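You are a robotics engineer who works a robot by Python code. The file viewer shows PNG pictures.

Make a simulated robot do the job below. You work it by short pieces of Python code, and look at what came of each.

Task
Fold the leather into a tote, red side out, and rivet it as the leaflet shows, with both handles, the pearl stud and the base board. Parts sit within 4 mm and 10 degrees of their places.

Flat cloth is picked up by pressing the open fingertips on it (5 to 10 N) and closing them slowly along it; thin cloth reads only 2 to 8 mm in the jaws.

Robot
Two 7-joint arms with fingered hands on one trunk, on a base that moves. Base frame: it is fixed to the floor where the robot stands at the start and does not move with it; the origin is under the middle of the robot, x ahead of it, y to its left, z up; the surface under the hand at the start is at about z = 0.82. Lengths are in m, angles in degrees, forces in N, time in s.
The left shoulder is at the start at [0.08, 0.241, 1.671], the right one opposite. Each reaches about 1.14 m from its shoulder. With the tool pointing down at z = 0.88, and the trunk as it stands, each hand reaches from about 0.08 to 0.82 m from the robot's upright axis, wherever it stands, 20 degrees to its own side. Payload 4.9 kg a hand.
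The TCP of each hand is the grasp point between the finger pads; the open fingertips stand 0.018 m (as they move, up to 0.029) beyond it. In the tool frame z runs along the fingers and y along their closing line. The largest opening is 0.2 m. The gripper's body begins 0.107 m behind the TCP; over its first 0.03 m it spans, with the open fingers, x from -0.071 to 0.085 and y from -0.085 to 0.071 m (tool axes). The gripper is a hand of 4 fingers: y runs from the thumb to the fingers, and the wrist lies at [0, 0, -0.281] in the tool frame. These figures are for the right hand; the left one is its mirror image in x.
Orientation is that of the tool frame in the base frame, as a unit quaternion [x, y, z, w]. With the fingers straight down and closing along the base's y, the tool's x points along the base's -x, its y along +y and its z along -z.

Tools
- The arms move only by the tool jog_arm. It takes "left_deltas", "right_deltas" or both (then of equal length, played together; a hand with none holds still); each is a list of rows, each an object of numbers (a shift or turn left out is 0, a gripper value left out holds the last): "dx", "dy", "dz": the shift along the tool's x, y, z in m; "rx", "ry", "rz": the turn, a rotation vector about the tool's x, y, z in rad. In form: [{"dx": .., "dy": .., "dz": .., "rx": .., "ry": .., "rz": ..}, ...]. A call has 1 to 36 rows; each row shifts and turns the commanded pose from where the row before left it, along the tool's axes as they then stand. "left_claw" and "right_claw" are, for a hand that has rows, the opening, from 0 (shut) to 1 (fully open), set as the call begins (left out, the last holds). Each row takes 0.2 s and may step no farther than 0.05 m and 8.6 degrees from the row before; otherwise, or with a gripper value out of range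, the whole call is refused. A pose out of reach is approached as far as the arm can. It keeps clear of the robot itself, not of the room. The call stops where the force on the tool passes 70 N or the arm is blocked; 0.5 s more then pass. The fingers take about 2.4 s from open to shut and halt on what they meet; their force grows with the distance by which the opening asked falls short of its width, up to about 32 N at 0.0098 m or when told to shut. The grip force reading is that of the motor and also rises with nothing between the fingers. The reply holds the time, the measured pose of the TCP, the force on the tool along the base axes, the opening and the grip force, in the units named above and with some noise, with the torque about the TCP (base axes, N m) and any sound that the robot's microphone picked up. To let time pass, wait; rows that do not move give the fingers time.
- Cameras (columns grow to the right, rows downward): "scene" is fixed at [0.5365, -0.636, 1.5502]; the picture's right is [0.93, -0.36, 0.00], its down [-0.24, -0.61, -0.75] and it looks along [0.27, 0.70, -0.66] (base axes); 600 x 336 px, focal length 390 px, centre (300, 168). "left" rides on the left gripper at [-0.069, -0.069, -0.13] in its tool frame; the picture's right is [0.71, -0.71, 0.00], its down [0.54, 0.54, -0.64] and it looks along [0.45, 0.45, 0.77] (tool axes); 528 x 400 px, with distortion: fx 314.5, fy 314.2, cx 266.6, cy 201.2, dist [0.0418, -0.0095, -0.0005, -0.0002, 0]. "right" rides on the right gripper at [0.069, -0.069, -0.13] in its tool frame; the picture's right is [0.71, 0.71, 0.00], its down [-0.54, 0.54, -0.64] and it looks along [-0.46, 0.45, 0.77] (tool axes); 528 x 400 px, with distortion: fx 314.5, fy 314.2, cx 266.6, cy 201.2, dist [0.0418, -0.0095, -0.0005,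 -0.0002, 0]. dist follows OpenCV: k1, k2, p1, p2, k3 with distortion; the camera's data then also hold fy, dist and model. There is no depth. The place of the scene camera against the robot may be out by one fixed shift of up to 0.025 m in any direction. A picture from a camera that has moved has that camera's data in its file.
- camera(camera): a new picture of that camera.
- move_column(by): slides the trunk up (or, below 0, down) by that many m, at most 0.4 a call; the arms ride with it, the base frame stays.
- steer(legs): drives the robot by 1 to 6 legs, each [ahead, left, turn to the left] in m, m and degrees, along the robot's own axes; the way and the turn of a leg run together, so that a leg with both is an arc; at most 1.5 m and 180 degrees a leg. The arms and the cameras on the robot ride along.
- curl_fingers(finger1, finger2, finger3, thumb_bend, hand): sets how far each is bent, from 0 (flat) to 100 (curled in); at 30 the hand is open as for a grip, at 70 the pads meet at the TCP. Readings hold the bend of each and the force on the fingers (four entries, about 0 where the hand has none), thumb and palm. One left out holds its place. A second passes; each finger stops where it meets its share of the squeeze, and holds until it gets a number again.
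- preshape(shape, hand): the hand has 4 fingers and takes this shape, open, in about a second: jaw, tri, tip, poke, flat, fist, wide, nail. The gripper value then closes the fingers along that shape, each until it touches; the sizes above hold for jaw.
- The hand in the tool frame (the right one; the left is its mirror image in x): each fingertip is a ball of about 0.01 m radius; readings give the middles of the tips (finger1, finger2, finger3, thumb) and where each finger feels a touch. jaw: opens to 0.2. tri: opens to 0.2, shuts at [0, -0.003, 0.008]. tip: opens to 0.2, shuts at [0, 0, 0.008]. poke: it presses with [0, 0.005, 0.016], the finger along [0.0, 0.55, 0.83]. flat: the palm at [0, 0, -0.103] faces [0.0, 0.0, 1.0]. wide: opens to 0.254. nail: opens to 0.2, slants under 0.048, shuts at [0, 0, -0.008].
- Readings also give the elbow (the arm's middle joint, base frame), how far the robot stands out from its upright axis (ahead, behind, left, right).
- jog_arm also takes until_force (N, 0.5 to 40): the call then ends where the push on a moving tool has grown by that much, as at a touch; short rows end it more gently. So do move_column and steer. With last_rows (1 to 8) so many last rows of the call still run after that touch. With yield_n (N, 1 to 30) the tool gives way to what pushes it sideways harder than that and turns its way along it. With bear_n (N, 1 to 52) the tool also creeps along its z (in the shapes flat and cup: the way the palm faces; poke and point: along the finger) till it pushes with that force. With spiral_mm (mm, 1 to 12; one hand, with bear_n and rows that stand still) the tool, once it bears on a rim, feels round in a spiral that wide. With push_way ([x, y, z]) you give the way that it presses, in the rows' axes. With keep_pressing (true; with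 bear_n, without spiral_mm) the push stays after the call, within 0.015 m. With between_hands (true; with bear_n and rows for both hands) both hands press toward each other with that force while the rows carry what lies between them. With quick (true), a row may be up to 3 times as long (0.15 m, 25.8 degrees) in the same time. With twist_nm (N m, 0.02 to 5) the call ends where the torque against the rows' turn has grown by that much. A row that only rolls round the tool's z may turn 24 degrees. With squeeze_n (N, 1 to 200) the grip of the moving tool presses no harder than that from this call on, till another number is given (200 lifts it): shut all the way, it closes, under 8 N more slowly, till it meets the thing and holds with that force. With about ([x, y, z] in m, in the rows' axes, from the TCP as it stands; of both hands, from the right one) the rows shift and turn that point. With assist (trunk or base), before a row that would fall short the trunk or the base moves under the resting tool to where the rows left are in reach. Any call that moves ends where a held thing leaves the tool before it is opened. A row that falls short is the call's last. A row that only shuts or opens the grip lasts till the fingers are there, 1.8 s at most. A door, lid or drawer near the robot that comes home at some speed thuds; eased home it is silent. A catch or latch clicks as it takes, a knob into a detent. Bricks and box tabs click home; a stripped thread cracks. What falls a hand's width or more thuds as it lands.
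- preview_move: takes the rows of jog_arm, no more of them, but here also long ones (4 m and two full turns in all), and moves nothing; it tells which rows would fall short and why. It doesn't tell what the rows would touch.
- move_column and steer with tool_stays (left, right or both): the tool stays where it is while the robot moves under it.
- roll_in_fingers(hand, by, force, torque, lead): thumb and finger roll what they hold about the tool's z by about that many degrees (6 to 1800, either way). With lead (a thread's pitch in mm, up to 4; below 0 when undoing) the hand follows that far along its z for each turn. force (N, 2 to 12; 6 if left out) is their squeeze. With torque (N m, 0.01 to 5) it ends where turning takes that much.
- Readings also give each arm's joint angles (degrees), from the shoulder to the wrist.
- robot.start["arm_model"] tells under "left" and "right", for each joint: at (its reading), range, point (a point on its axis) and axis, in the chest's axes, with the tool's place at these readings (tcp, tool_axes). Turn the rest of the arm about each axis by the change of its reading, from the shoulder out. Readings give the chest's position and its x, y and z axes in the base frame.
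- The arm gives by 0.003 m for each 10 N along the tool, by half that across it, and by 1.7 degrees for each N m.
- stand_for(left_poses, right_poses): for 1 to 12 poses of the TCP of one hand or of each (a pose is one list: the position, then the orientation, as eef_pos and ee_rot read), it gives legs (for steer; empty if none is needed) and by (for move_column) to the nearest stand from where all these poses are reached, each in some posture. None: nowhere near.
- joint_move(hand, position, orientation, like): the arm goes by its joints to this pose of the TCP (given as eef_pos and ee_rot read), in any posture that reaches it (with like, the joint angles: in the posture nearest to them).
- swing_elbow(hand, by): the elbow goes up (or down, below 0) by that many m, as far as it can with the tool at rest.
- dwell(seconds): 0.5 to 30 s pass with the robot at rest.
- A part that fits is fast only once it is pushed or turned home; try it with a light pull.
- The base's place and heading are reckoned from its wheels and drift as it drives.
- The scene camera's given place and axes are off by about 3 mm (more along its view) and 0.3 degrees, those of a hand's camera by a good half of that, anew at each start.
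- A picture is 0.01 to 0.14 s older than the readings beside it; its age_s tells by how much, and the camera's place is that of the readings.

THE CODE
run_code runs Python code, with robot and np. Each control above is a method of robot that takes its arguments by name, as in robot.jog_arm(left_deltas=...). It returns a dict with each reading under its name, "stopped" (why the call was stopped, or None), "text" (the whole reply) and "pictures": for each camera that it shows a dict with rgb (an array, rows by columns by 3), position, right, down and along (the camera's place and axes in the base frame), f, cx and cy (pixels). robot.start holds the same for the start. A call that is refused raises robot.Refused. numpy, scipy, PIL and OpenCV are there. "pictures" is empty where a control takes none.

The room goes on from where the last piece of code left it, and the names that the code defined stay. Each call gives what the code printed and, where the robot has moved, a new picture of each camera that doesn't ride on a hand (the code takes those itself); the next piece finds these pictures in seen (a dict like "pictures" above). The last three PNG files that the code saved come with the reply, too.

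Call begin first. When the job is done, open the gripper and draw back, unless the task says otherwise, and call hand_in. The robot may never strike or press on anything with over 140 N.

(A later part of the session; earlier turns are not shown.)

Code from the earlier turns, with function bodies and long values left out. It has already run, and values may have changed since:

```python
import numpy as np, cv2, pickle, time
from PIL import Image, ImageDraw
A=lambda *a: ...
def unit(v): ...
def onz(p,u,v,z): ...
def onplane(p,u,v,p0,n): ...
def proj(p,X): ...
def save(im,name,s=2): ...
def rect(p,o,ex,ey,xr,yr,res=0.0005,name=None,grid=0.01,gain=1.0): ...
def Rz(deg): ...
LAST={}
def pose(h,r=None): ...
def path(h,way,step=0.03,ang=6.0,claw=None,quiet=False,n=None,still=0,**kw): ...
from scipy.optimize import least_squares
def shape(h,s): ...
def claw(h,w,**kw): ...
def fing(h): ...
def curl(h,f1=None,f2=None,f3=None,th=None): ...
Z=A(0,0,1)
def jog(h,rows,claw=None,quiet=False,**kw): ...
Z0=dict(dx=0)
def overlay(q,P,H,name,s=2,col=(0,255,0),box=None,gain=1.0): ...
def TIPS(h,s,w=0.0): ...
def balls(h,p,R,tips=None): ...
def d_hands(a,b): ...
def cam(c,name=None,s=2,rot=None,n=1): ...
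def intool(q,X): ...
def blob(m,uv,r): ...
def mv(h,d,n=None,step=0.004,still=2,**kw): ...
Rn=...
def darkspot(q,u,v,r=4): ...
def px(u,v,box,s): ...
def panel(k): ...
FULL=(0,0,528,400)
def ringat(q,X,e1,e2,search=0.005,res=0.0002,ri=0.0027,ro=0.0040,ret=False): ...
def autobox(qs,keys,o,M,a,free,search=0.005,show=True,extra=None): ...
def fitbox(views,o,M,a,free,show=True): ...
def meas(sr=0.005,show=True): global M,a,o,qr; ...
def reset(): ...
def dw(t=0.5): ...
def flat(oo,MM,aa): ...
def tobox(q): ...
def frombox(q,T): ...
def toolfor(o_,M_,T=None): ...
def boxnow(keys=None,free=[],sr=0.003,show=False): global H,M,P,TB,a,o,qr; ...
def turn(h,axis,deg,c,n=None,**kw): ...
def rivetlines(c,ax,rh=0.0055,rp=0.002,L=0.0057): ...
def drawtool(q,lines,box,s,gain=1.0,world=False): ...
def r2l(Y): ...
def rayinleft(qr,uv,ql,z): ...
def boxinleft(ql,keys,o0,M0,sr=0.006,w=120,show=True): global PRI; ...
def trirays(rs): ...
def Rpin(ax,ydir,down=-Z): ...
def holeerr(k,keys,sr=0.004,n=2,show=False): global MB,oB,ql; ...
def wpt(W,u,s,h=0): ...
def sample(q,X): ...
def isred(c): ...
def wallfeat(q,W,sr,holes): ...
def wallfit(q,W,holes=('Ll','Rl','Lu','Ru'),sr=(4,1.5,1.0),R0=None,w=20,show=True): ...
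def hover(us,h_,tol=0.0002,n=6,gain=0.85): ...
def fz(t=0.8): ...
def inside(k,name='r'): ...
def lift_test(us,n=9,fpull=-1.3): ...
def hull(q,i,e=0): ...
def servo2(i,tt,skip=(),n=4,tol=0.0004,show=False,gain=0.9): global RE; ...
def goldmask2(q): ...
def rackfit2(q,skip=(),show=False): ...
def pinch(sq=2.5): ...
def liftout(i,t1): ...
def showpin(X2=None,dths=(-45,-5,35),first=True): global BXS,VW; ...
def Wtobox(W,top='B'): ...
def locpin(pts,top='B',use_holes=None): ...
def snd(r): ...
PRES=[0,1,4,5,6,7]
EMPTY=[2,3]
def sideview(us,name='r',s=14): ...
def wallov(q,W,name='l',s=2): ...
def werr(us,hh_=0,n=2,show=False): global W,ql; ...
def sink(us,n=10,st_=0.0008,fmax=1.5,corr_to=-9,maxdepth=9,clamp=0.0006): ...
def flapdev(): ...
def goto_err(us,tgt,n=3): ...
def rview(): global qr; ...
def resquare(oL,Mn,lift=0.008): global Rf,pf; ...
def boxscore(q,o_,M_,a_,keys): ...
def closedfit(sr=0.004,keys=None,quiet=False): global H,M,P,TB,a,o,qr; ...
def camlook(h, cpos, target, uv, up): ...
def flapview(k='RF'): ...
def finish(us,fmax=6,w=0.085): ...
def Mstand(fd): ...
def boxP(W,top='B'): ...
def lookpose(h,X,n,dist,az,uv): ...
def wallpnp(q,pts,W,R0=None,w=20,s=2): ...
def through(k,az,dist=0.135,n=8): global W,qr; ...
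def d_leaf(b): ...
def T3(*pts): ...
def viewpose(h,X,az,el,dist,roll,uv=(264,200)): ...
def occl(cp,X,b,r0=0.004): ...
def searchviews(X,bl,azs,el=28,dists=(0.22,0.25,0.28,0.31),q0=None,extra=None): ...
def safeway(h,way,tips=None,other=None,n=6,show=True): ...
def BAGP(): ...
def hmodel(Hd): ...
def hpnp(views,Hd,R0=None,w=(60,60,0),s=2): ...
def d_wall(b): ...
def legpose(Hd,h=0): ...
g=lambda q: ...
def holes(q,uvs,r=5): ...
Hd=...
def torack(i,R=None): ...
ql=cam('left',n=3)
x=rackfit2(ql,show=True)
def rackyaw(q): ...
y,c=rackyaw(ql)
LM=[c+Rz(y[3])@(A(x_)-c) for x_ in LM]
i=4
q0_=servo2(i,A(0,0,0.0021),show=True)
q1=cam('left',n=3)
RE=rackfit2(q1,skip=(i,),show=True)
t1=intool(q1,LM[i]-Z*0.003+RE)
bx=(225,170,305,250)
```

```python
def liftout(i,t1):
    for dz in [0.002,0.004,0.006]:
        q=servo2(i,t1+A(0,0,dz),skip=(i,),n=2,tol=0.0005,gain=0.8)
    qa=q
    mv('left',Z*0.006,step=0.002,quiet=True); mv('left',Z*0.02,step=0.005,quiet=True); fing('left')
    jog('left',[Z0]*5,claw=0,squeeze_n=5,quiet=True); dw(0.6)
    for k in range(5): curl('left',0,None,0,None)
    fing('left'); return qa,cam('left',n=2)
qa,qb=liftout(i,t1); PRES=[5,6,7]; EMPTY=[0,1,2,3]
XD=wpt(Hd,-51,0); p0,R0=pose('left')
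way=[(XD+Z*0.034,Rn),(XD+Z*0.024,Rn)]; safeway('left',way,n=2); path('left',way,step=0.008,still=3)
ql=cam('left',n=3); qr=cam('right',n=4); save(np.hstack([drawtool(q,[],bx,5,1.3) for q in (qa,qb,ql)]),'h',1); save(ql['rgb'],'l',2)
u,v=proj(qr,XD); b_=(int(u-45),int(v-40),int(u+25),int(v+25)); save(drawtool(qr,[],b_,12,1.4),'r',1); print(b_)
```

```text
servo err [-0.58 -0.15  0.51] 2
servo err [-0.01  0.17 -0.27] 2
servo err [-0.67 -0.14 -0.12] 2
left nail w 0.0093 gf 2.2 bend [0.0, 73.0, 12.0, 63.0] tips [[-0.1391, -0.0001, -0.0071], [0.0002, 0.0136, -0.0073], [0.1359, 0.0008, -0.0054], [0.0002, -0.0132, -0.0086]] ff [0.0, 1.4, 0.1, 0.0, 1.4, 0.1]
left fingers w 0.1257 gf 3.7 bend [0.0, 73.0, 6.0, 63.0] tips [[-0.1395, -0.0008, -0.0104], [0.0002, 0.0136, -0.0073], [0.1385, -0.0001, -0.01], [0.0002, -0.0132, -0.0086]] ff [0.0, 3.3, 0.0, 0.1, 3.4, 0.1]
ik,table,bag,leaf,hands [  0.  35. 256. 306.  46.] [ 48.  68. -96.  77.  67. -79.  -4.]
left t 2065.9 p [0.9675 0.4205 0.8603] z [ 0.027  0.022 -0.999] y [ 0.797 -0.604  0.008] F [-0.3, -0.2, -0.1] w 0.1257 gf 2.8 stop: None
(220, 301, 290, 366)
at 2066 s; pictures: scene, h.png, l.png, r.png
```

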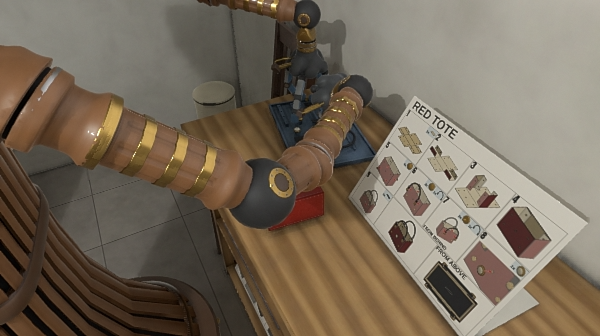

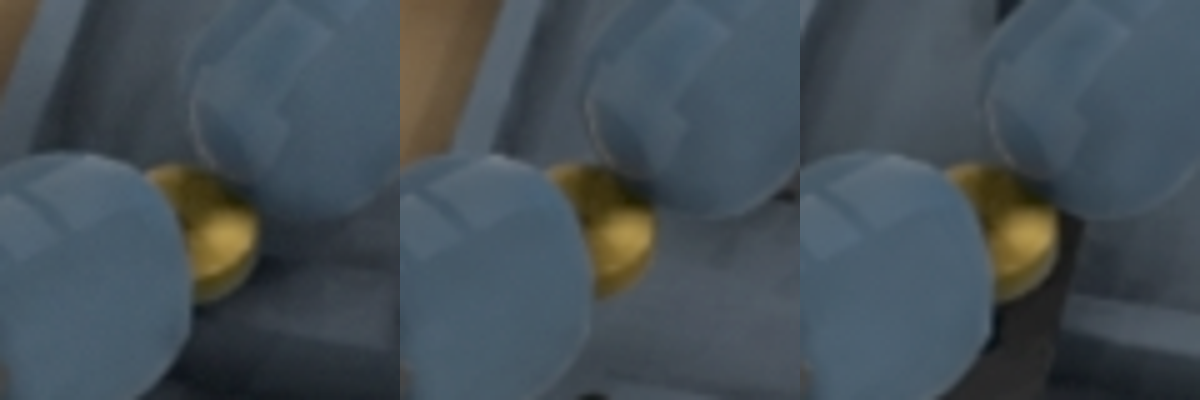

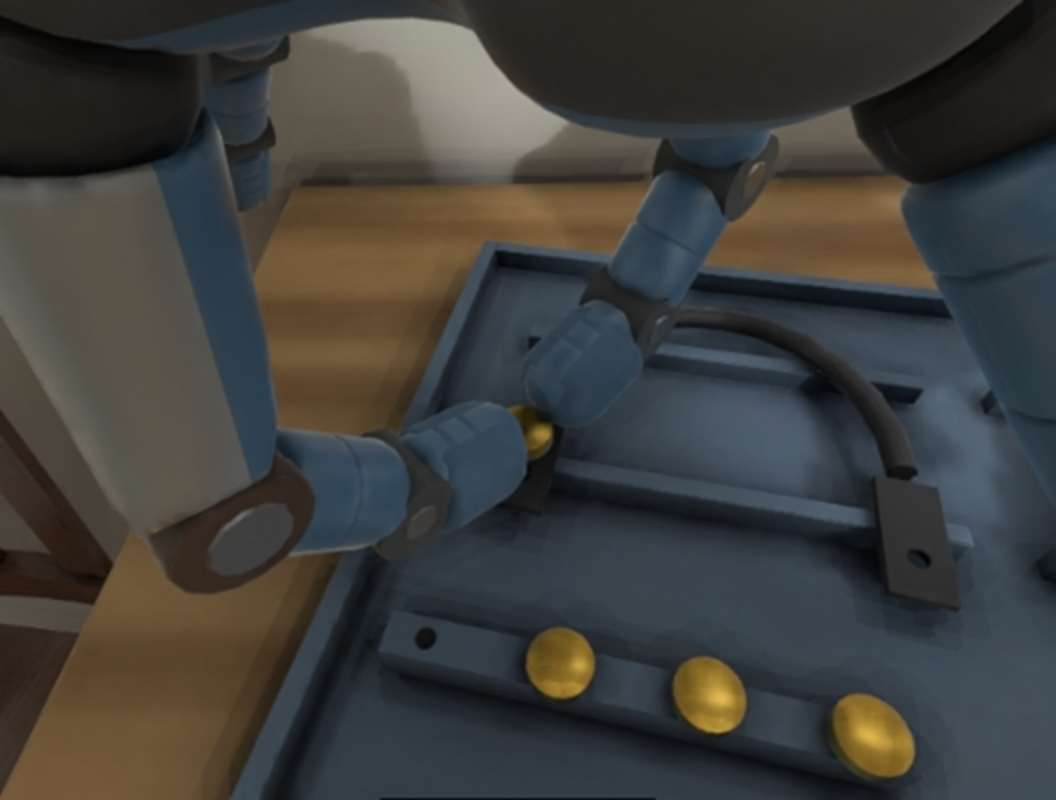

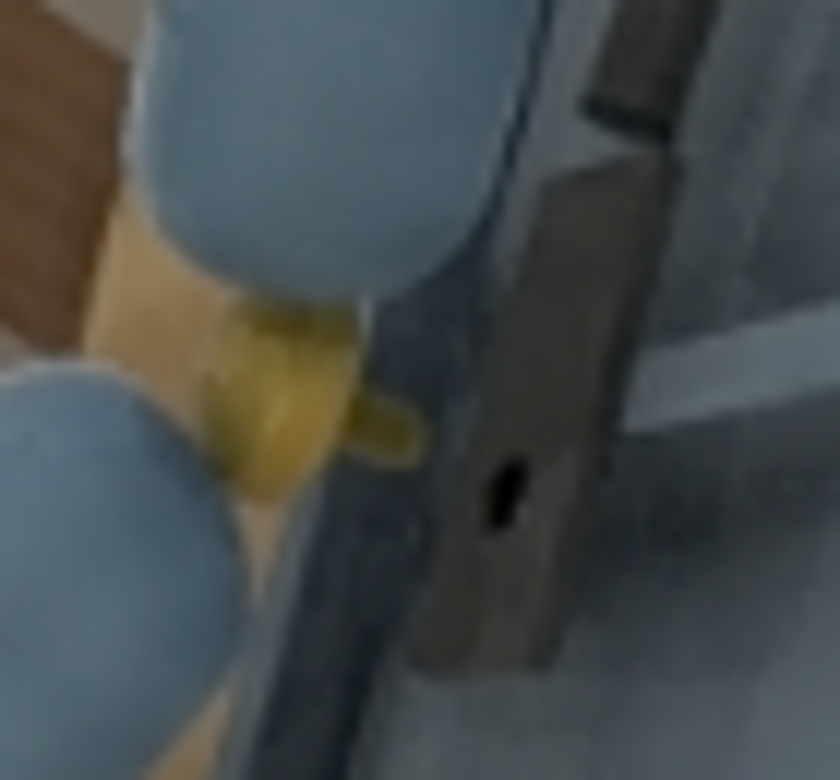

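```python
def sideaxes(q,X):
    d=unit(q['position']-X); ex=unit(np.cross(Z,d)); return ex,np.cross(d,ex),d
def pinview(q,X,xr=0.013,yr=(-0.007,0.025),res=0.00006,holer=4):
    hu_=A(darkspot(q,*proj(q,X),holer)); hu_=A(darkspot(q,*hu_,holer)); ex,ey,d=sideaxes(q,X); Xh=onplane(q,*hu_,X,d)
    im=rect(q,Xh,ex,ey,(-xr,xr),yr,res).astype(float); g=im[...,0]-im[...,2]; yy=yr[1]-np.arange(im.shape[0])*res; xx=-xr+np.arange(im.shape[1])*res
    g=im[...,1]*0.5+im[...,0]*0.5-im[...,2]; m=(g>max(14,0.45*np.percentile(g[:,np.abs(xx)<0.003],80))).astype(np.uint8); m[:,np.abs(xx)>0.011]=0
    n,lab,stt,_=cv2.connectedComponentsWithStats(m); k=lab==1+stt[1:,4].argmax(); ylo=yy[k.any(1)].min(); sel=(yy>ylo+0.001)&(yy<ylo+0.003); wv=np.clip(g-8,0,None)*cv2.dilate(k.astype(np.uint8),np.ones((15,15),np.uint8))
    xt=(wv[sel]*xx).sum()/wv[sel].sum(); T=Xh+ex*xt+ey*(ylo+0.0008)
    I=Image.fromarray(np.clip(255*(im/255)**(1/1.5),0,255).astype(np.uint8)); dr=ImageDraw.Draw(I)
    for (x_,y_),col in [((0,0),(255,0,255)),((xt,ylo+0.0008),(0,255,0))]:
        u,v=(x_+xr)/res,(yr[1]-y_)/res; dr.line([(u-8,v),(u+8,v)],fill=col); dr.line([(u,v-8),(u,v+8)],fill=col)
    return dict(q=q,hole=Xh,tip=T,ex=ex,ey=ey,dx=xt,dy=ylo+0.0008,im=np.array(I))
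def pinsolve(vs):
    Am=np.array([v[k] for v in vs for k in ('ex','ey')]); b=A([v[k] for v in vs for k in ('dx','dy')]); d,res,_,_=np.linalg.lstsq(Am,b,rcond=None); print('tip-hole mm',np.round(d*1000,2),'res',np.round((Am@d-b)*1000,2)); return d
XDr=onz(qr,*px(507,497,b_,12),0.839); v1=pinview(qr,XDr); print(XDr,v1['dx'],v1['dy'])
V2=viewpose('right',XDr,190,28,0.31,110,(264,335)); Vm=viewpose('right',XDr,218,30,0.33,112,(264,335)); r=safeway('right',[Vm,V2])
if r[0]<1 and min(r[1:])>15:
    path('right',[Vm,V2],step=0.025,ang=6,still=3); qr=cam('right','r',2,n=4); v2=pinview(qr,XDr); save(np.hstack([v1['im'],v2['im']]),'h',1); d=pinsolve([v1,v2])
```

```text
[0.9665 0.4208 0.839 ] -0.00011663619661124501 0.00804
ik,table,bag,leaf,hands [  0.  78. 122.  91.  26.] [  1.  19. -63. 100. -18. -61.  75.]
right t 2069.1 p [0.848  0.347  0.9335] z [ 0.747  0.407 -0.527] y [ 0.652 -0.287  0.702] F [0.1, 0.6, -0.9] w 0.0 gf 0.1 stop: None
tip-hole mm [-0.76 -1.1   9.21] res [-0.13 -0.5  -0.12  0.51]
at 2069 s; pictures: scene, r.png, h.png
```

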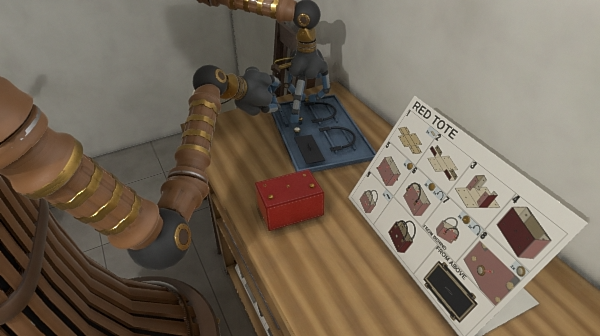

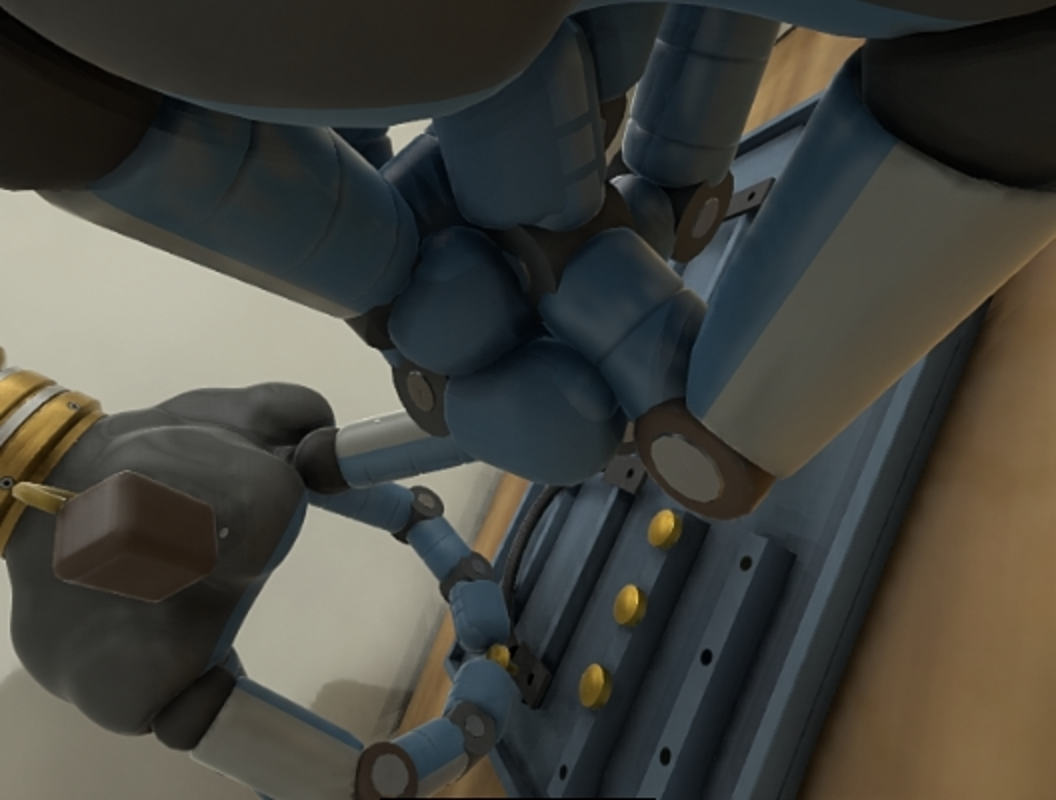

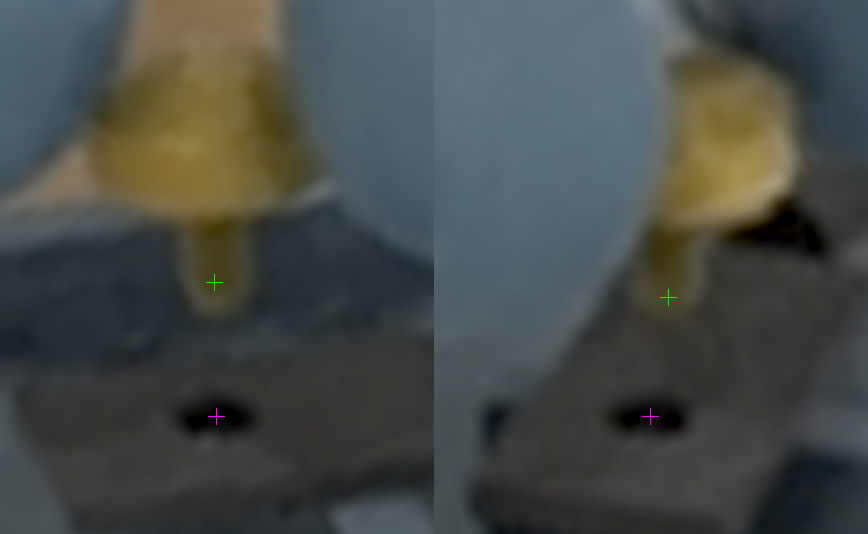

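```python
def pinview(q,X,xr=0.013,yr=(-0.007,0.025),res=0.00006,holer=4,huv=None):
    if huv is None: hu_=A(darkspot(q,*proj(q,X),holer)); hu_=A(darkspot(q,*hu_,holer))
    else: hu_=huv
    ex,ey,d=sideaxes(q,X); Xh=onplane(q,*hu_,X,d)
    im=rect(q,Xh,ex,ey,(-xr,xr),yr,res).astype(float); yy=yr[1]-np.arange(im.shape[0])*res; xx=-xr+np.arange(im.shape[1])*res
    g=im[...,1]*0.5+im[...,0]*0.5-im[...,2]; thr=22
    for it in range(3):
        m=(g>thr).astype(np.uint8); m[:,np.abs(xx)>0.008]=0
        n,lab,stt,_=cv2.connectedComponentsWithStats(m); k=lab==1+stt[1:,4].argmax(); ylo=yy[k.any(1)].min(); sel=(yy>ylo+0.001)&(yy<ylo+0.003)
        wv=np.clip(g-5,0,None)*cv2.dilate(k.astype(np.uint8),np.ones((15,15),np.uint8)); xt=(wv[sel]*xx).sum()/wv[sel].sum(); thr=0.5*g[sel][:,np.abs(xx-xt)<0.0008].mean()+2
    T=Xh+ex*xt+ey*(ylo+0.0008)
    I=Image.fromarray(np.clip(255*(im/255)**(1/1.5),0,255).astype(np.uint8)); dr=ImageDraw.Draw(I)
    for (x_,y_),col in [((0,0),(255,0,255)),((xt,ylo+0.0008),(0,255,0))]:
        u,v=(x_+xr)/res,(yr[1]-y_)/res; dr.line([(u-8,v),(u+8,v)],fill=col); dr.line([(u,v-8),(u,v+8)],fill=col)
    return dict(q=q,hole=Xh,tip=T,ex=ex,ey=ey,dx=xt,dy=ylo+0.0008,im=np.array(I),huv=hu_)
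v1=pinview(v1['q'],XDr); v2=pinview(v2['q'],XDr); d=pinsolve([v1,v2])
def lpos(n=2):
    global RE
    q=cam('left',n=n); RE=rackfit2(q); return q['tp']-RE,q
def lmove(target,tol=0.00025,n=4):
    for it in range(n+1):
        p,q=lpos(); e=target-p
        if np.hypot(e[0],e[1])<tol and abs(e[2])<2*tol or it==n: break
        mv('left',e*(1 if np.linalg.norm(e)>0.003 else 0.85),step=0.002,still=3,quiet=True)
    print('lmove err',np.round(e*1000,2),it); return q
pL0,_=lpos(3); print(pL0,lpos()[0],lpos()[0]); pIn=pL0-d
lmove(pIn+Z*0.003); v3=pinview(cam('right',n=4),XDr); print(v3['dx']*1000,v3['dy']*1000); save(np.hstack([v1['im'],v2['im'],v3['im']]),'h',1)
```

```text
tip-hole mm [-0.67 -1.1   8.7 ] res [-0.11 -0.4  -0.09  0.4 ]
[0.9662 0.4204 0.8581] [0.9663 0.4204 0.858 ] [0.9663 0.4204 0.858 ]
lmove err [ 0.1   0.12 -0.19] 3
3.002492147091473 6.480000000000001
at 2073 s; pictures: scene, h.png
```

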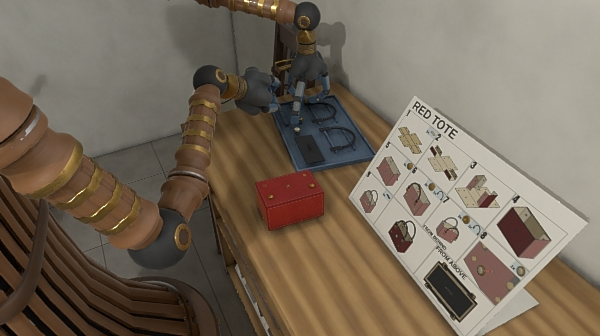

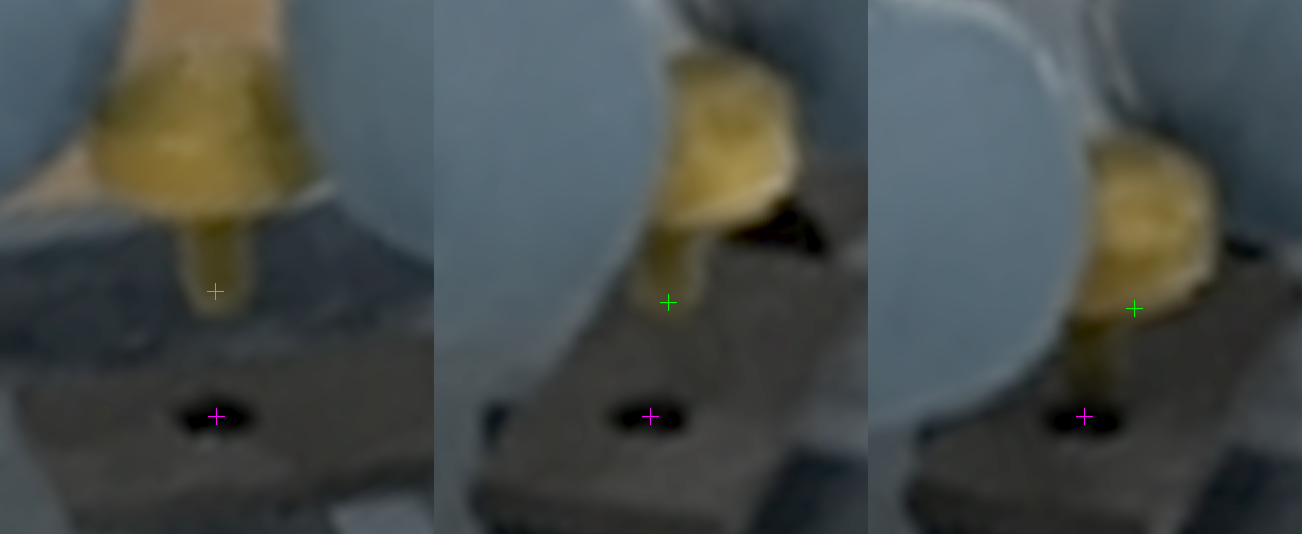

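```python
pIn=pIn-v3['ex']*0.0002+Z*0.0015; ims=[]
def side(q,X,huv): 
    ex,ey,d=sideaxes(q,X); im=rect(q,onplane(q,*huv,X,d),ex,ey,(-0.013,0.013),(-0.009,0.021),0.00008,gain=1.7); im[int(0.021/0.00008),::6]=(255,0,255); im[::6,int(0.013/0.00008)]=(255,0,255); return im
for h_ in [0.5,-0.7,-2,-3.5]:
    lmove(pIn+Z*h_/1000,n=2,tol=0.0003); ims.append(side(cam('right',n=3),XDr,v2['huv'])); print(LAST['left_ft_force'],LAST['left_finger forces'])
save(np.hstack(ims),'h',1)
```

```text
lmove err [-0.59 -0.09 -0.28] 2
[0.0, 0.0, -0.2] [0.0, 3.4, 0.1, 0.0, 3.4, 0.0]
lmove err [ 0.11  0.15 -0.65] 2
[0.0, 0.0, -0.3] [0.0, 3.4, 0.0, 0.1, 3.4, 0.0]
lmove err [-0.21 -0.37  0.19] 2
[0.2, -0.3, -0.1] [0.1, 3.4, 0.0, 0.0, 3.5, 0.0]
lmove err [ 0.27 -0.46 -0.05] 2
[-0.2, -0.5, 0.3] [0.1, 3.3, 0.0, 0.0, 3.3, 0.0]
at 2084 s; pictures: scene, h.png
```

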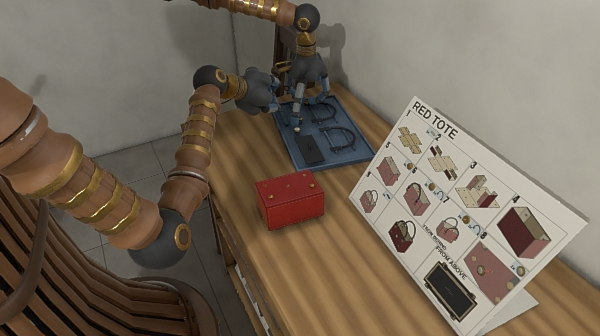

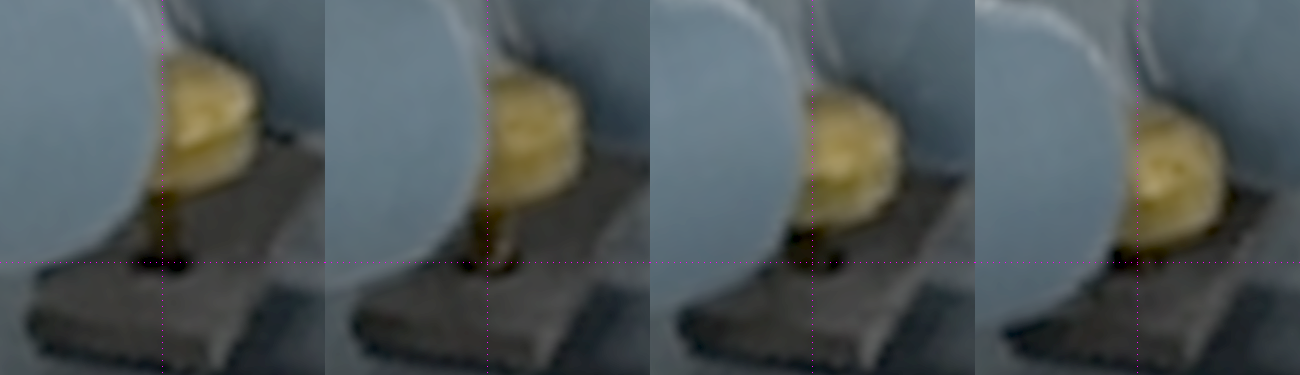

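```python
ims=[]
for h_ in [-5.3,-7]:
    lmove(pIn+Z*h_/1000,n=1,tol=0.0003); ims.append(side(cam('right',n=3),XDr,v2['huv'])); print(LAST['left_ft_force'],LAST['left_finger forces'])
jog('left',[Z0]*3,claw=0.105,squeeze_n=2,quiet=True); dw(0.7); fing('left'); ims.append(side(cam('right',n=3),XDr,v2['huv']))
mv('left',Z*0.03,step=0.005,quiet=True); ims.append(side(cam('right',n=3),XDr,v2['huv'])); save(np.hstack(ims),'h',1); ql=cam('left','l',2,n=2)
```

```text
lmove err [-0.15 -0.19 -0.69] 1
[-0.4, -0.2, 0.3] [0.0, 3.4, 0.0, 0.0, 3.4, 0.0]
lmove err [-0.06  0.53 -0.01] 1
[-0.3, 0.4, -0.6] [0.1, 3.3, 0.0, 0.0, 3.5, 0.0]
left nail w 0.022 gf 0.0 bend [0.0, 72.0, 0.0, 61.0] tips [[-0.1461, -0.0004, -0.0127], [-0.0005, 0.0197, -0.0085], [0.1463, 0.0007, -0.0134], [0.0002, -0.0205, -0.0076]] ff [0.0, 0.1, 0.0, 0.1, 0.0, 0.1]
at 2091 s; pictures: scene, h.png, l.png
```

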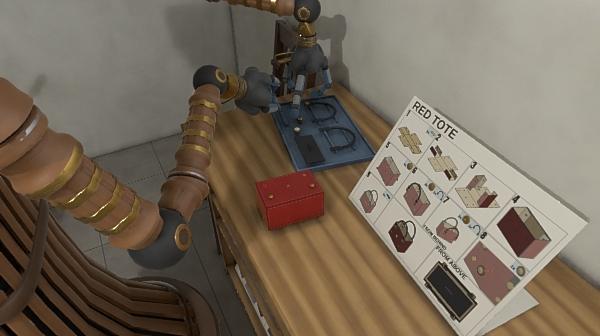

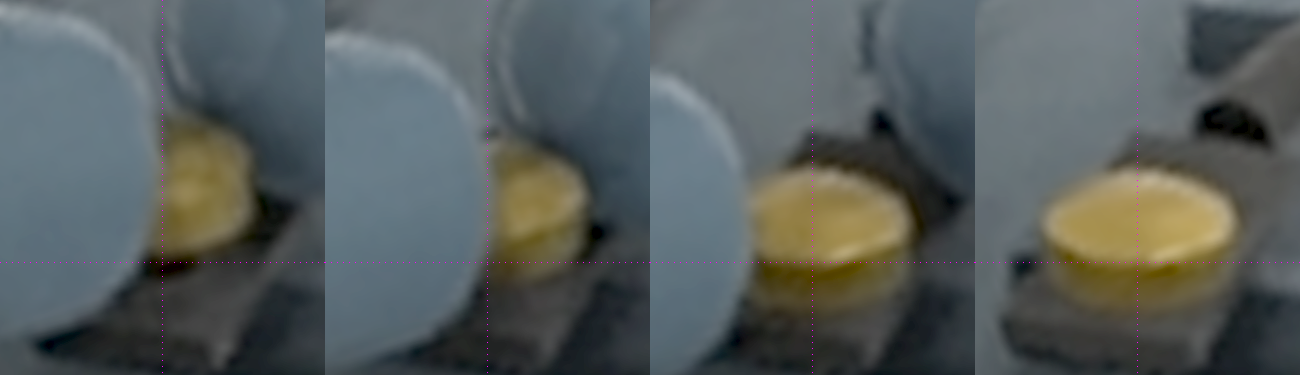

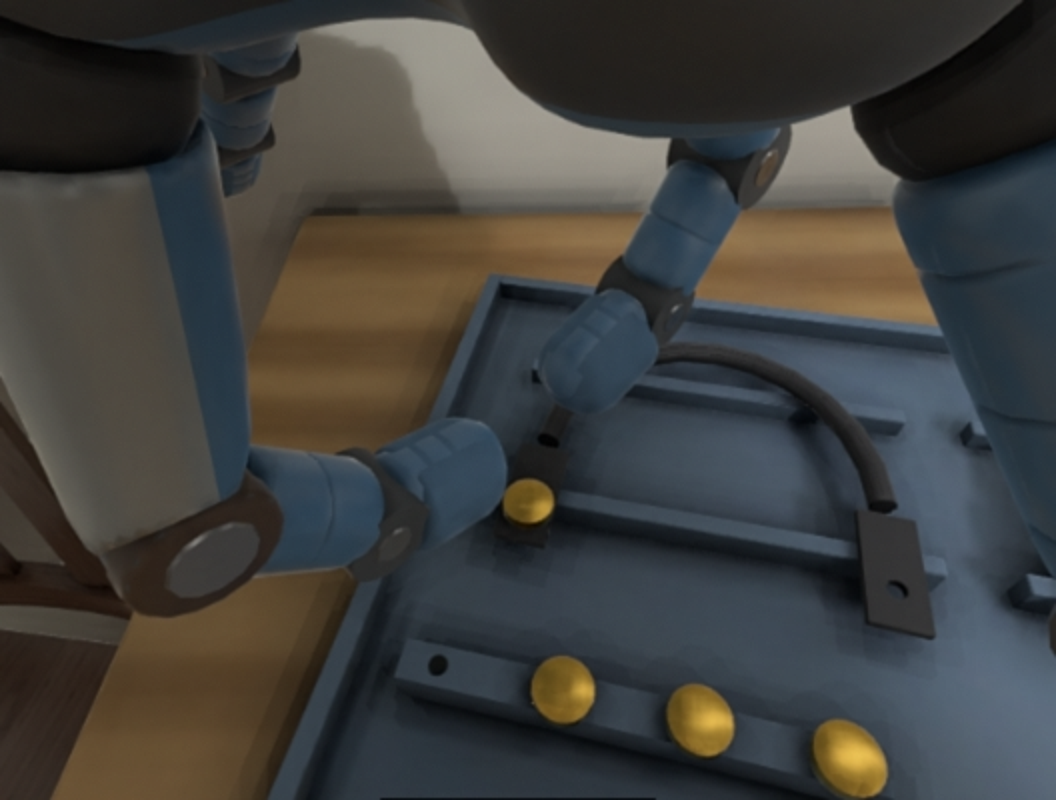

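```python
XC=wpt(Hd,51,0); XCr=XC+XDr-XD
blC=balls('left',XC+Z*0.02,Rn,TIPS('left','nail',0.015)); bl5=balls('left',LM[5],Rn,TIPS('left','nail',0.015))
searchviews(XCr,blC,[185,195,240,250,260])
V1=viewpose('right',XCr,245,28,0.29,120,(264,335)); Vm=viewpose('right',XCr,215,32,0.36,115,(264,335))
p0,R0=pose('right'); way=[(p0+A(-0.03,-0.04,0.02),R0),Vm,V1]; r=safeway('right',way); print(d_hands(balls('right',*V1),blC),d_hands(balls('right',*V1),bl5))
```

```text
185 0.28 270 (28, 235, 362, 27) [ -25.   53.  -88.   67.   -4. -101.  -34.] [ 0.86 -0.21 -0.46] occl 8 21
195 0.31 270 (42, 194, 342, 33) [ -12.   47.  -92.   86.  -14. -100.  -44.] [ 0.89 -0.06 -0.46] occl 10 21
195 0.31 240 (71, 193, 328, 26) [ -9.  46. -84.  91.  -9. -99. -23.] [ 0.81 -0.03 -0.58] occl 10 21
240 0.28 90 (30, 47, 35, 39) [ 14.  25. -36.  77.  71. -65. -14.] [ 0.18  0.88 -0.44] occl 2 21
240 0.28 120 (59, 73, 66, 23) [ 20.  31. -51.  82.  65. -64. -27.] [ 0.18  0.8  -0.57] occl 2 21
250 0.28 120 (59, 71, 40, 24) [ 17.  40. -53.  70.  79. -66. -40.] [ 0.03  0.82 -0.57] occl 15 21
260 0.31 180 (118, 99, 81, 19) [ 26.  47. -71.  87.  70. -63. -81.] [ 0.11  0.7  -0.7 ] occl 13 21
260 0.31 210 (95, 96, 79, 19) [  33.   66. -102.   98.   65.  -35.  -83.] [ 0.26  0.7  -0.67] occl 13 21
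ik,table,bag,leaf,hands [ 0. 78. 69. 52. 35.] [ 21.  36. -55.  78.  74. -64. -33.]
(40, 'f2.0', 'palm') (134, 'f1.0', 'palm')
at 2091 s; pictures: none, as the robot has not moved
```

```python
path('right',way,step=0.025,ang=6,still=2)
qr=cam('right',n=3); huv=A(darkspot(qr,*proj(qr,XCr),6)); huv=A(darkspot(qr,*huv,4)); XCr=onz(qr,*huv,0.839); print(XCr)
def pickrivet(i):
    global RE,t1,PRES
    torack(i); claw('left',0.105)
    servo2(i,A(0,0,0.010),show=True); q0_=servo2(i,A(0,0,0.0021),show=True)
    pinch(); q1=cam('left',n=3); RE=rackfit2(q1,skip=(i,),show=True); t1=intool(q1,LM[i]-Z*0.003+RE); print(t1*1000)
    assert 0.007<LAST['left_gripper_width']<0.012
    qa,qb=liftout(i,t1); PRES=[k for k in PRES if k!=i]
    save(np.hstack([drawtool(q,[],bx,4,1.3) for q in (q0_,q1,qa,qb)]),'l',1)
pickrivet(5); save(side(qr,XCr,huv),'h',1)
```

```text
right t 2095.2 p [0.95   0.2032 0.9275] z [ 0.112  0.815 -0.568] y [0.476 0.458 0.751] F [-0.1, 0.4, 0.3] w 0.0 gf 0.1 stop: None
[0.9526 0.3195 0.839 ]
ik,table,bag,leaf,hands [  0.  40. 234. 304. 103.] [ 54.  67. -99.  89.  65. -81.   2.]
left t 2103.0 p [0.9161 0.4081 0.8642] z [ 0.019  0.025 -1.   ] y [ 0.796 -0.606 -0.   ] F [-0.2, -0.3, -0.8] w 0.0226 gf 0.2 stop: None
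[54.4, 66.7, -98.6, 89.7, 64.4, -81.9, 2.1]
[(5, 0.98), (6, 0.99), (7, 0.98)] used [5, 6, 7] holes [0, 1, 2, 3] [ 2.  -1.5  0.9] [-0.3  0.   0.1  0.6  0.3 -0.5  0.2  0.3 -0.2  0.  -0.1 -0.2  0.  -0.2]
servo err [-0.7   0.34 -0.29] 4
[(5, 0.97), (6, 0.99), (7, 1.0)] used [5, 6, 7] holes [0, 1, 2] [ 0.3 -1.6  1.4] [-0.3  0.2 -0.2  0.3  0.4 -0.7  0.2  0.4  0.1  0.2 -0.2 -0.4]
servo err [-0.74 -0.25 -0.31] 4
left nail w 0.0087 gf 2.6 bend [12.0, 73.0, 13.0, 63.0] tips [[-0.1367, 0.0002, -0.0048], [0.0004, 0.0136, -0.0077], [0.1346, 0.0001, -0.0039], [0.0002, -0.0144, -0.0084]] ff [1.2, 2.6, 0.0, 0.0, 1.7, 0.0]
[(6, 1.01), (7, 1.02)] used [6, 7] holes [0, 1, 2] [-0.5 -0.7  0.3] [ 0.2  0.5  0.5 -0.5  0.1  0.6 -0.1  0.3 -0.6 -0.8]
[-0.4808  0.2907  2.7231]
servo err [-0.12 -0.03 -0.79] 2
servo err [-0.38  0.14 -0.59] 2
servo err [-0.04  0.    0.21] 2
left nail w 0.0087 gf 2.5 bend [13.0, 73.0, 13.0, 63.0] tips [[-0.1341, 0.0002, -0.004], [-0.0008, 0.0143, -0.0083], [0.1346, 0.0001, -0.0039], [0.0002, -0.0144, -0.0084]] ff [0.0, 2.0, 0.0, 0.0, 2.0, 0.1]
left fingers w 0.1238 gf 4.1 bend [11.0, 73.0, 4.0, 63.0] tips [[-0.138, 0.0004, -0.0098], [-0.0008, 0.0143, -0.0083], [0.1401, -0.0003, -0.0103], [0.0002, -0.0144, -0.0084]] ff [0.0, 4.2, 0.0, 0.0, 4.2, 0.0]
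at 2138 s; pictures: scene, l.png, h.png
```

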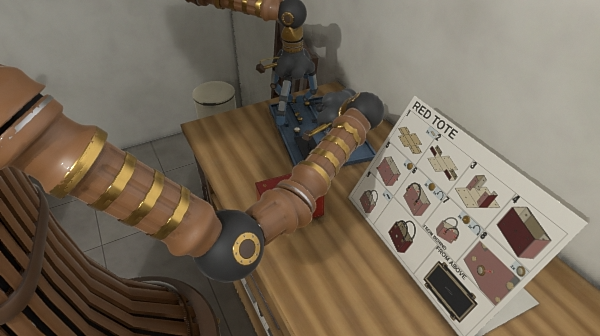

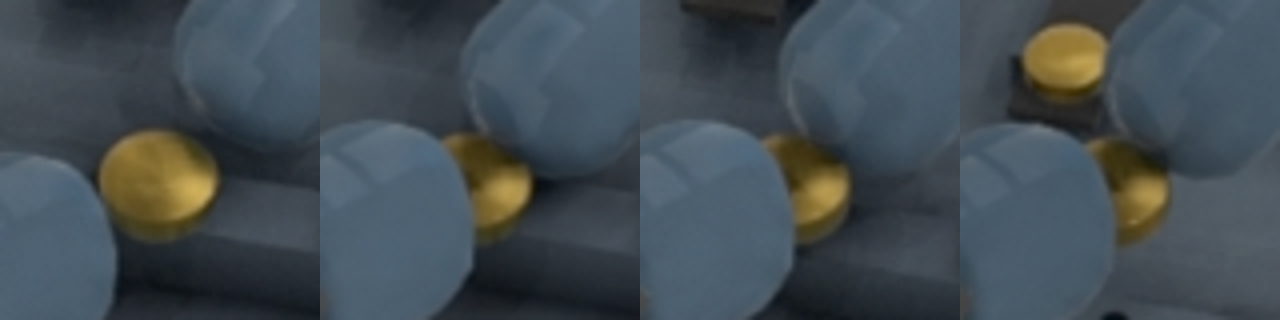

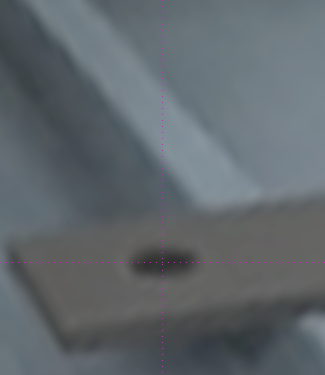

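```python
Rn2=Rz(-12)@Rn
way=[(XC+Z*0.04,Rn2),(XC+Z*0.025,Rn2)]; r=safeway('left',way,n=3); assert r[0]<1 and r[4]>15
path('left',way,step=0.012,still=3); pL0,ql=lpos(3); rackfit2(ql,show=True)
v1=pinview(cam('right',n=5),XCr)
V2=viewpose('right',XCr,188,28,0.32,110,(264,335)); Vm=viewpose('right',XCr,216,30,0.35,114,(264,335)); r=safeway('right',[Vm,V2])
if r[0]<1 and min(r[1:])>15:
    path('right',[Vm,V2],step=0.025,ang=6,still=3); qr=cam('right',n=5); v2=pinview(qr,XCr,holer=5); save(np.hstack([v1['im'],v2['im']]),'h',1); d=pinsolve([v1,v2])
save(ql['rgb'],'l',2)
```

```text
ik,table,bag,leaf,hands [  0.  35. 171. 235.  40.] [ 42.  67. -97.  81.  65. -80.  -6.]
left t 2141.0 p [0.9536 0.3205 0.8638] z [ 0.028  0.021 -0.999] y [ 0.651 -0.759  0.002] F [-0.6, -0.3, -0.4] w 0.1238 gf 4.0 stop: None
[(6, 1.03), (7, 1.05)] used [6, 7] holes [] [ 1.9 -0.4  0.1] [ 0.   0.6 -0.  -0.6]
ik,table,bag,leaf,hands [ 0. 82. 66. 65. 43.] [ 27.   1. -72. 113. -18. -58.  55.]
right t 2144.5 p [0.8251 0.2456 0.9376] z [ 0.756  0.384 -0.53 ] y [ 0.645 -0.298  0.704] F [0.5, 0.9, 0.2] w 0.0 gf 0.1 stop: None
tip-hole mm [-1.94 -0.85 10.6 ] res [-0.05 -0.19 -0.05  0.19]
at 2145 s; pictures: scene, h.png, l.png
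```

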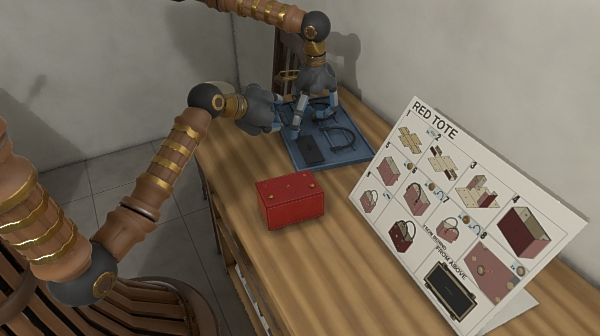

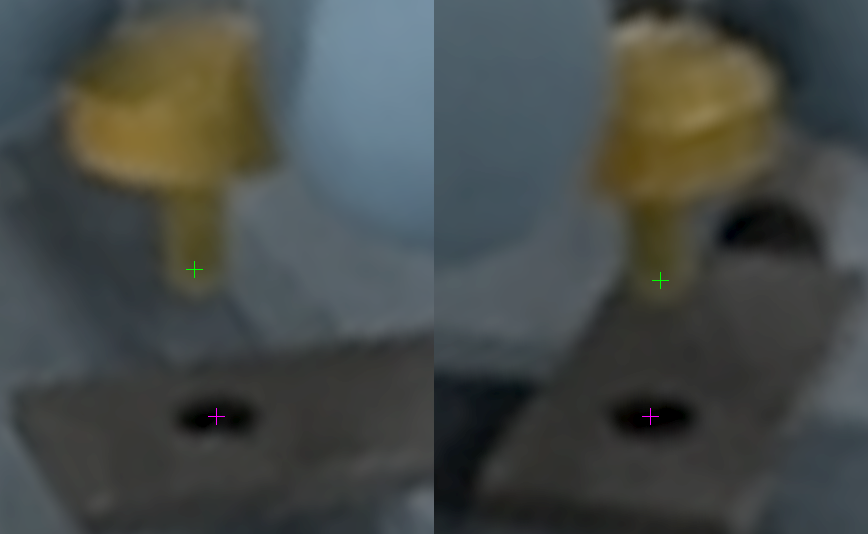

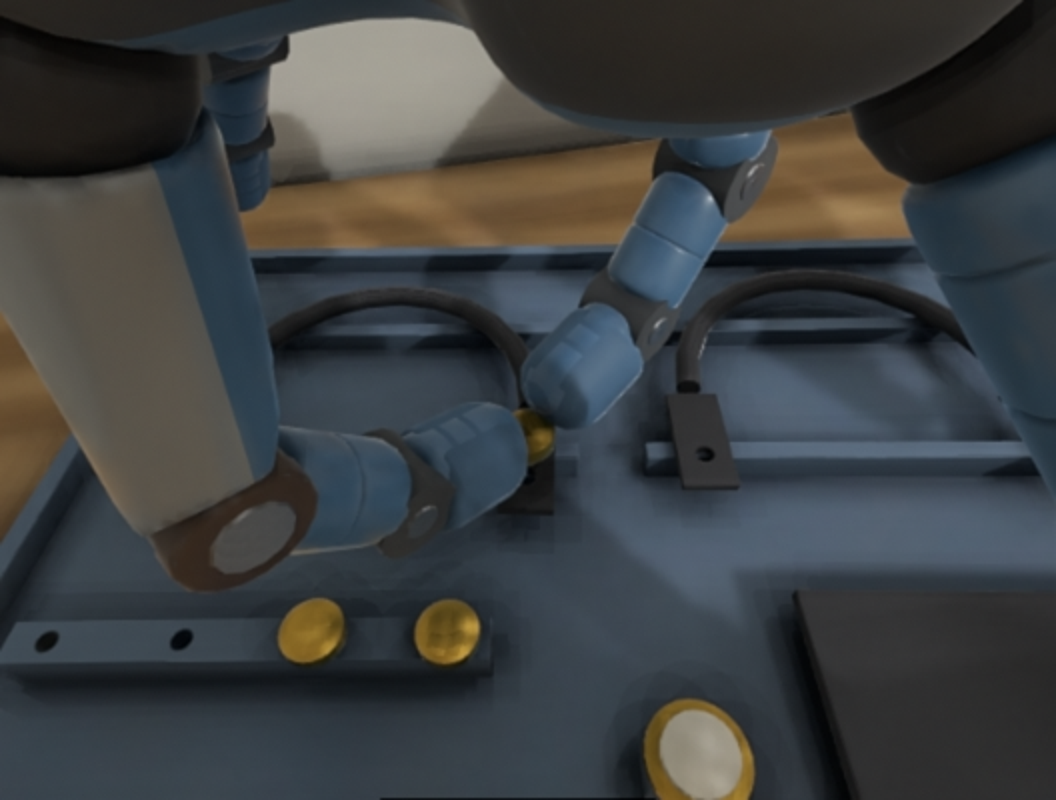

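```python
def feat(q,uv,kind):
    if kind=='d': 
        c=A(darkspot(q,*uv,6)); return A(darkspot(q,*c,6))
    return blob(goldmask2(q),uv,11)[0]
def trackinit(q,fs):
    global TRK,TRE
    TRK=[]; TRE=np.zeros(3)
    for kind,uv,z in fs:
        c=feat(q,px(*uv,FULL,2),kind); TRK.append((kind,onz(q,*c,z)))
def lpos(n=2,show=False):
    global TRE
    q=cam('left',n=n); ob=[]
    for kind,X in TRK:
        uv=proj(q,X+TRE)
        if 8<uv[0]<519 and 8<uv[1]<391:
            c=feat(q,uv,kind)
            if c is not None: ob.append((X,c))
    f=lambda y: np.concatenate([proj(q,X+y)-c for X,c in ob])
    s=least_squares(f,TRE.copy(),x_scale=0.001,loss='soft_l1',f_scale=0.4,jac=lambda y:np.stack([(f(y+d*1e-4)-f(y-d*1e-4))/2e-4 for d in np.eye(3)],1)); TRE=s.x
    if show or np.abs(s.fun).max()>1.5: print('trk',np.round(s.fun,1))
    return q['tp']-TRE,q
trackinit(ql,[('d',(181,639),0.835),('d',(46,641),0.835),('d',(705,454),0.837),('g',(312,631),0.838),('g',(447,631),0.838)])
pL0,_=lpos(3,True); print(pL0,ql['tp']); pIn=pL0-d+Z*0.0015
lmove(pIn+Z*0.005,tol=0.0003); qr=cam('right',n=4); i1=side(qr,XCr,v2['huv']); lmove(pIn+Z*0.0015,tol=0.0003); lpos(2,True); qr=cam('right',n=4); save(np.hstack([i1,side(qr,XCr,v2['huv'])]),'h',1.5)
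```

```text
trk [-0.1  0.1  0.  -0.   0.   0.   0.2 -0.  -0.  -0.1]
[0.9543 0.3203 0.862 ] [0.9544 0.3202 0.8619]
lmove err [-0.05  0.77  0.29] 4
lmove err [ 0.03 -0.22  0.24] 3
trk [ 0.   0.1 -0.1  0.4 -0.2 -0.2  0.3 -0.1 -0.  -0.2]
at 2154 s; pictures: scene, h.png
```

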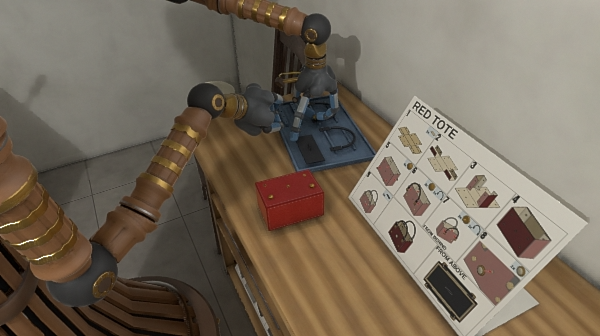

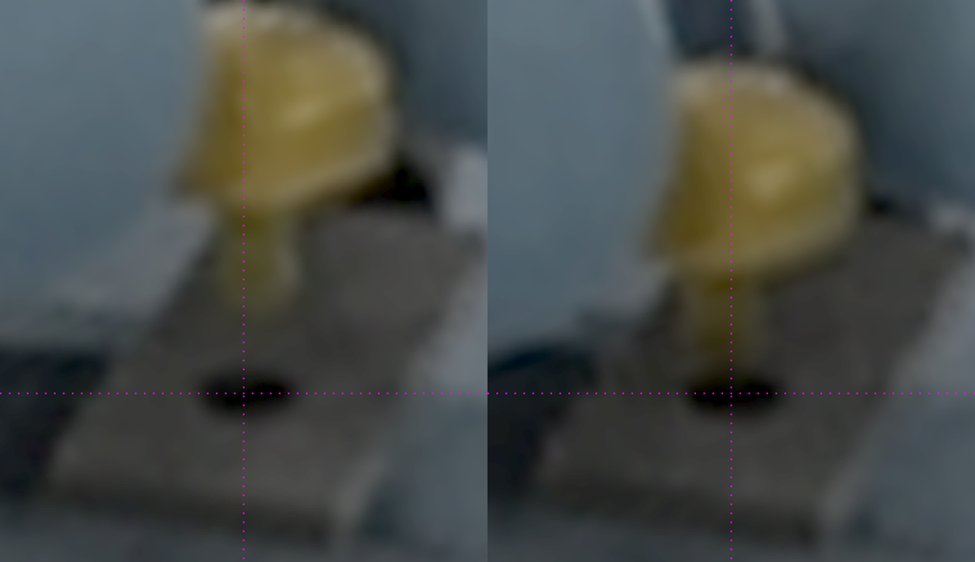

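```python
pIn=pIn+v2['ex']*0.00025; ims=[]
for h_ in [0.3,-1,-2.5,-4.2]:
    lmove(pIn+Z*h_/1000,n=2,tol=0.0003); ims.append(side(cam('right',n=3),XCr,v2['huv'])); print(LAST['left_ft_force'],LAST['left_finger forces'])
save(np.hstack(ims),'h',1)
```

```text
lmove err [-0.08  0.19  0.48] 2
[0.0, 0.6, 0.1] [0.0, 4.1, 0.0, 0.0, 4.1, 0.1]
lmove err [ 0.25 -0.08 -0.79] 2
[-1.6, 0.3, -0.5] [0.0, 4.3, 0.0, 0.0, 4.2, 0.0]
lmove err [ 0.44  0.31 -0.62] 2
[0.4, -0.1, -0.3] [0.0, 4.2, 0.1, 0.0, 4.2, 0.1]
lmove err [ 0.32 -0.52 -0.06] 2
[-0.5, -0.2, -0.5] [0.1, 4.2, 0.0, 0.0, 4.3, 0.0]
at 2165 s; pictures: scene, h.png
```

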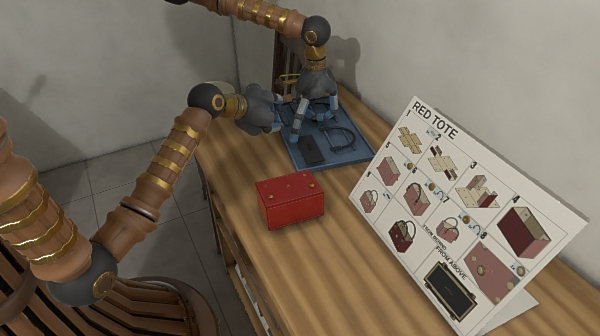

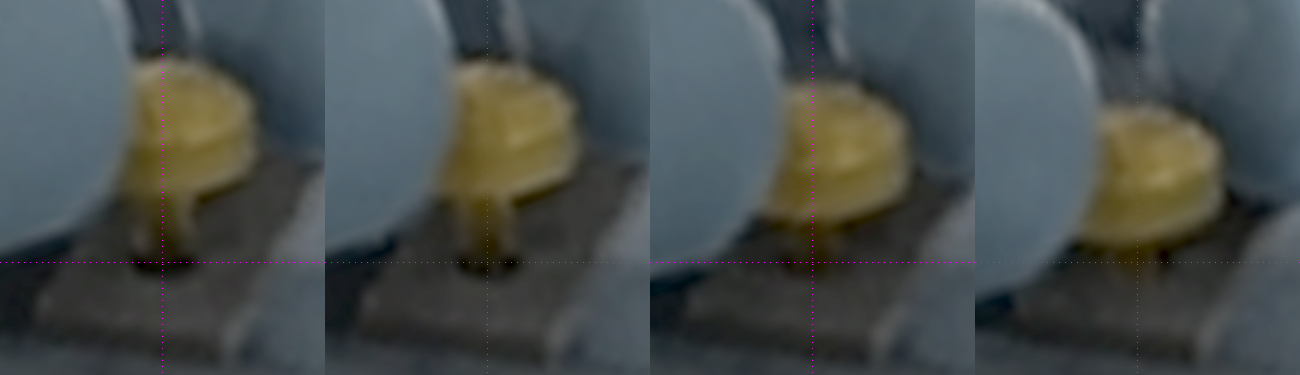

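```python
ims=[]
for h_ in [-6,-7.8]:
    lmove(pIn+Z*h_/1000,n=1,tol=0.0003); ims.append(side(cam('right',n=3),XCr,v2['huv'])); print(LAST['left_ft_force'],LAST['left_finger forces'])
jog('left',[Z0]*3,claw=0.105,squeeze_n=2,quiet=True); dw(0.7); fing('left'); ims.append(side(cam('right',n=3),XCr,v2['huv']))
mv('left',Z*0.04,step=0.005,quiet=True); qr=cam('right',n=3); ims.append(side(qr,XCr,v2['huv'])); save(np.hstack(ims),'h',1); ql=cam('left','l',2,n=2)
```

```text
lmove err [ 0.09 -0.68 -0.37] 1
[0.3, 0.1, 0.2] [0.0, 4.1, 0.0, 0.1, 4.2, 0.0]
lmove err [0.4  0.39 0.09] 1
[-1.1, 0.2, -0.9] [0.0, 4.2, 0.0, 0.1, 4.2, 0.1]
left nail w 0.0202 gf 0.0 bend [0.0, 71.0, 0.0, 61.0] tips [[-0.1466, 0.0, -0.0129], [0.0003, 0.0195, -0.007], [0.1464, -0.0002, -0.0133], [0.0001, -0.0199, -0.0078]] ff [0.1, 0.0, 0.0, 0.0, 0.0, 0.0]
at 2173 s; pictures: scene, h.png, l.png
```

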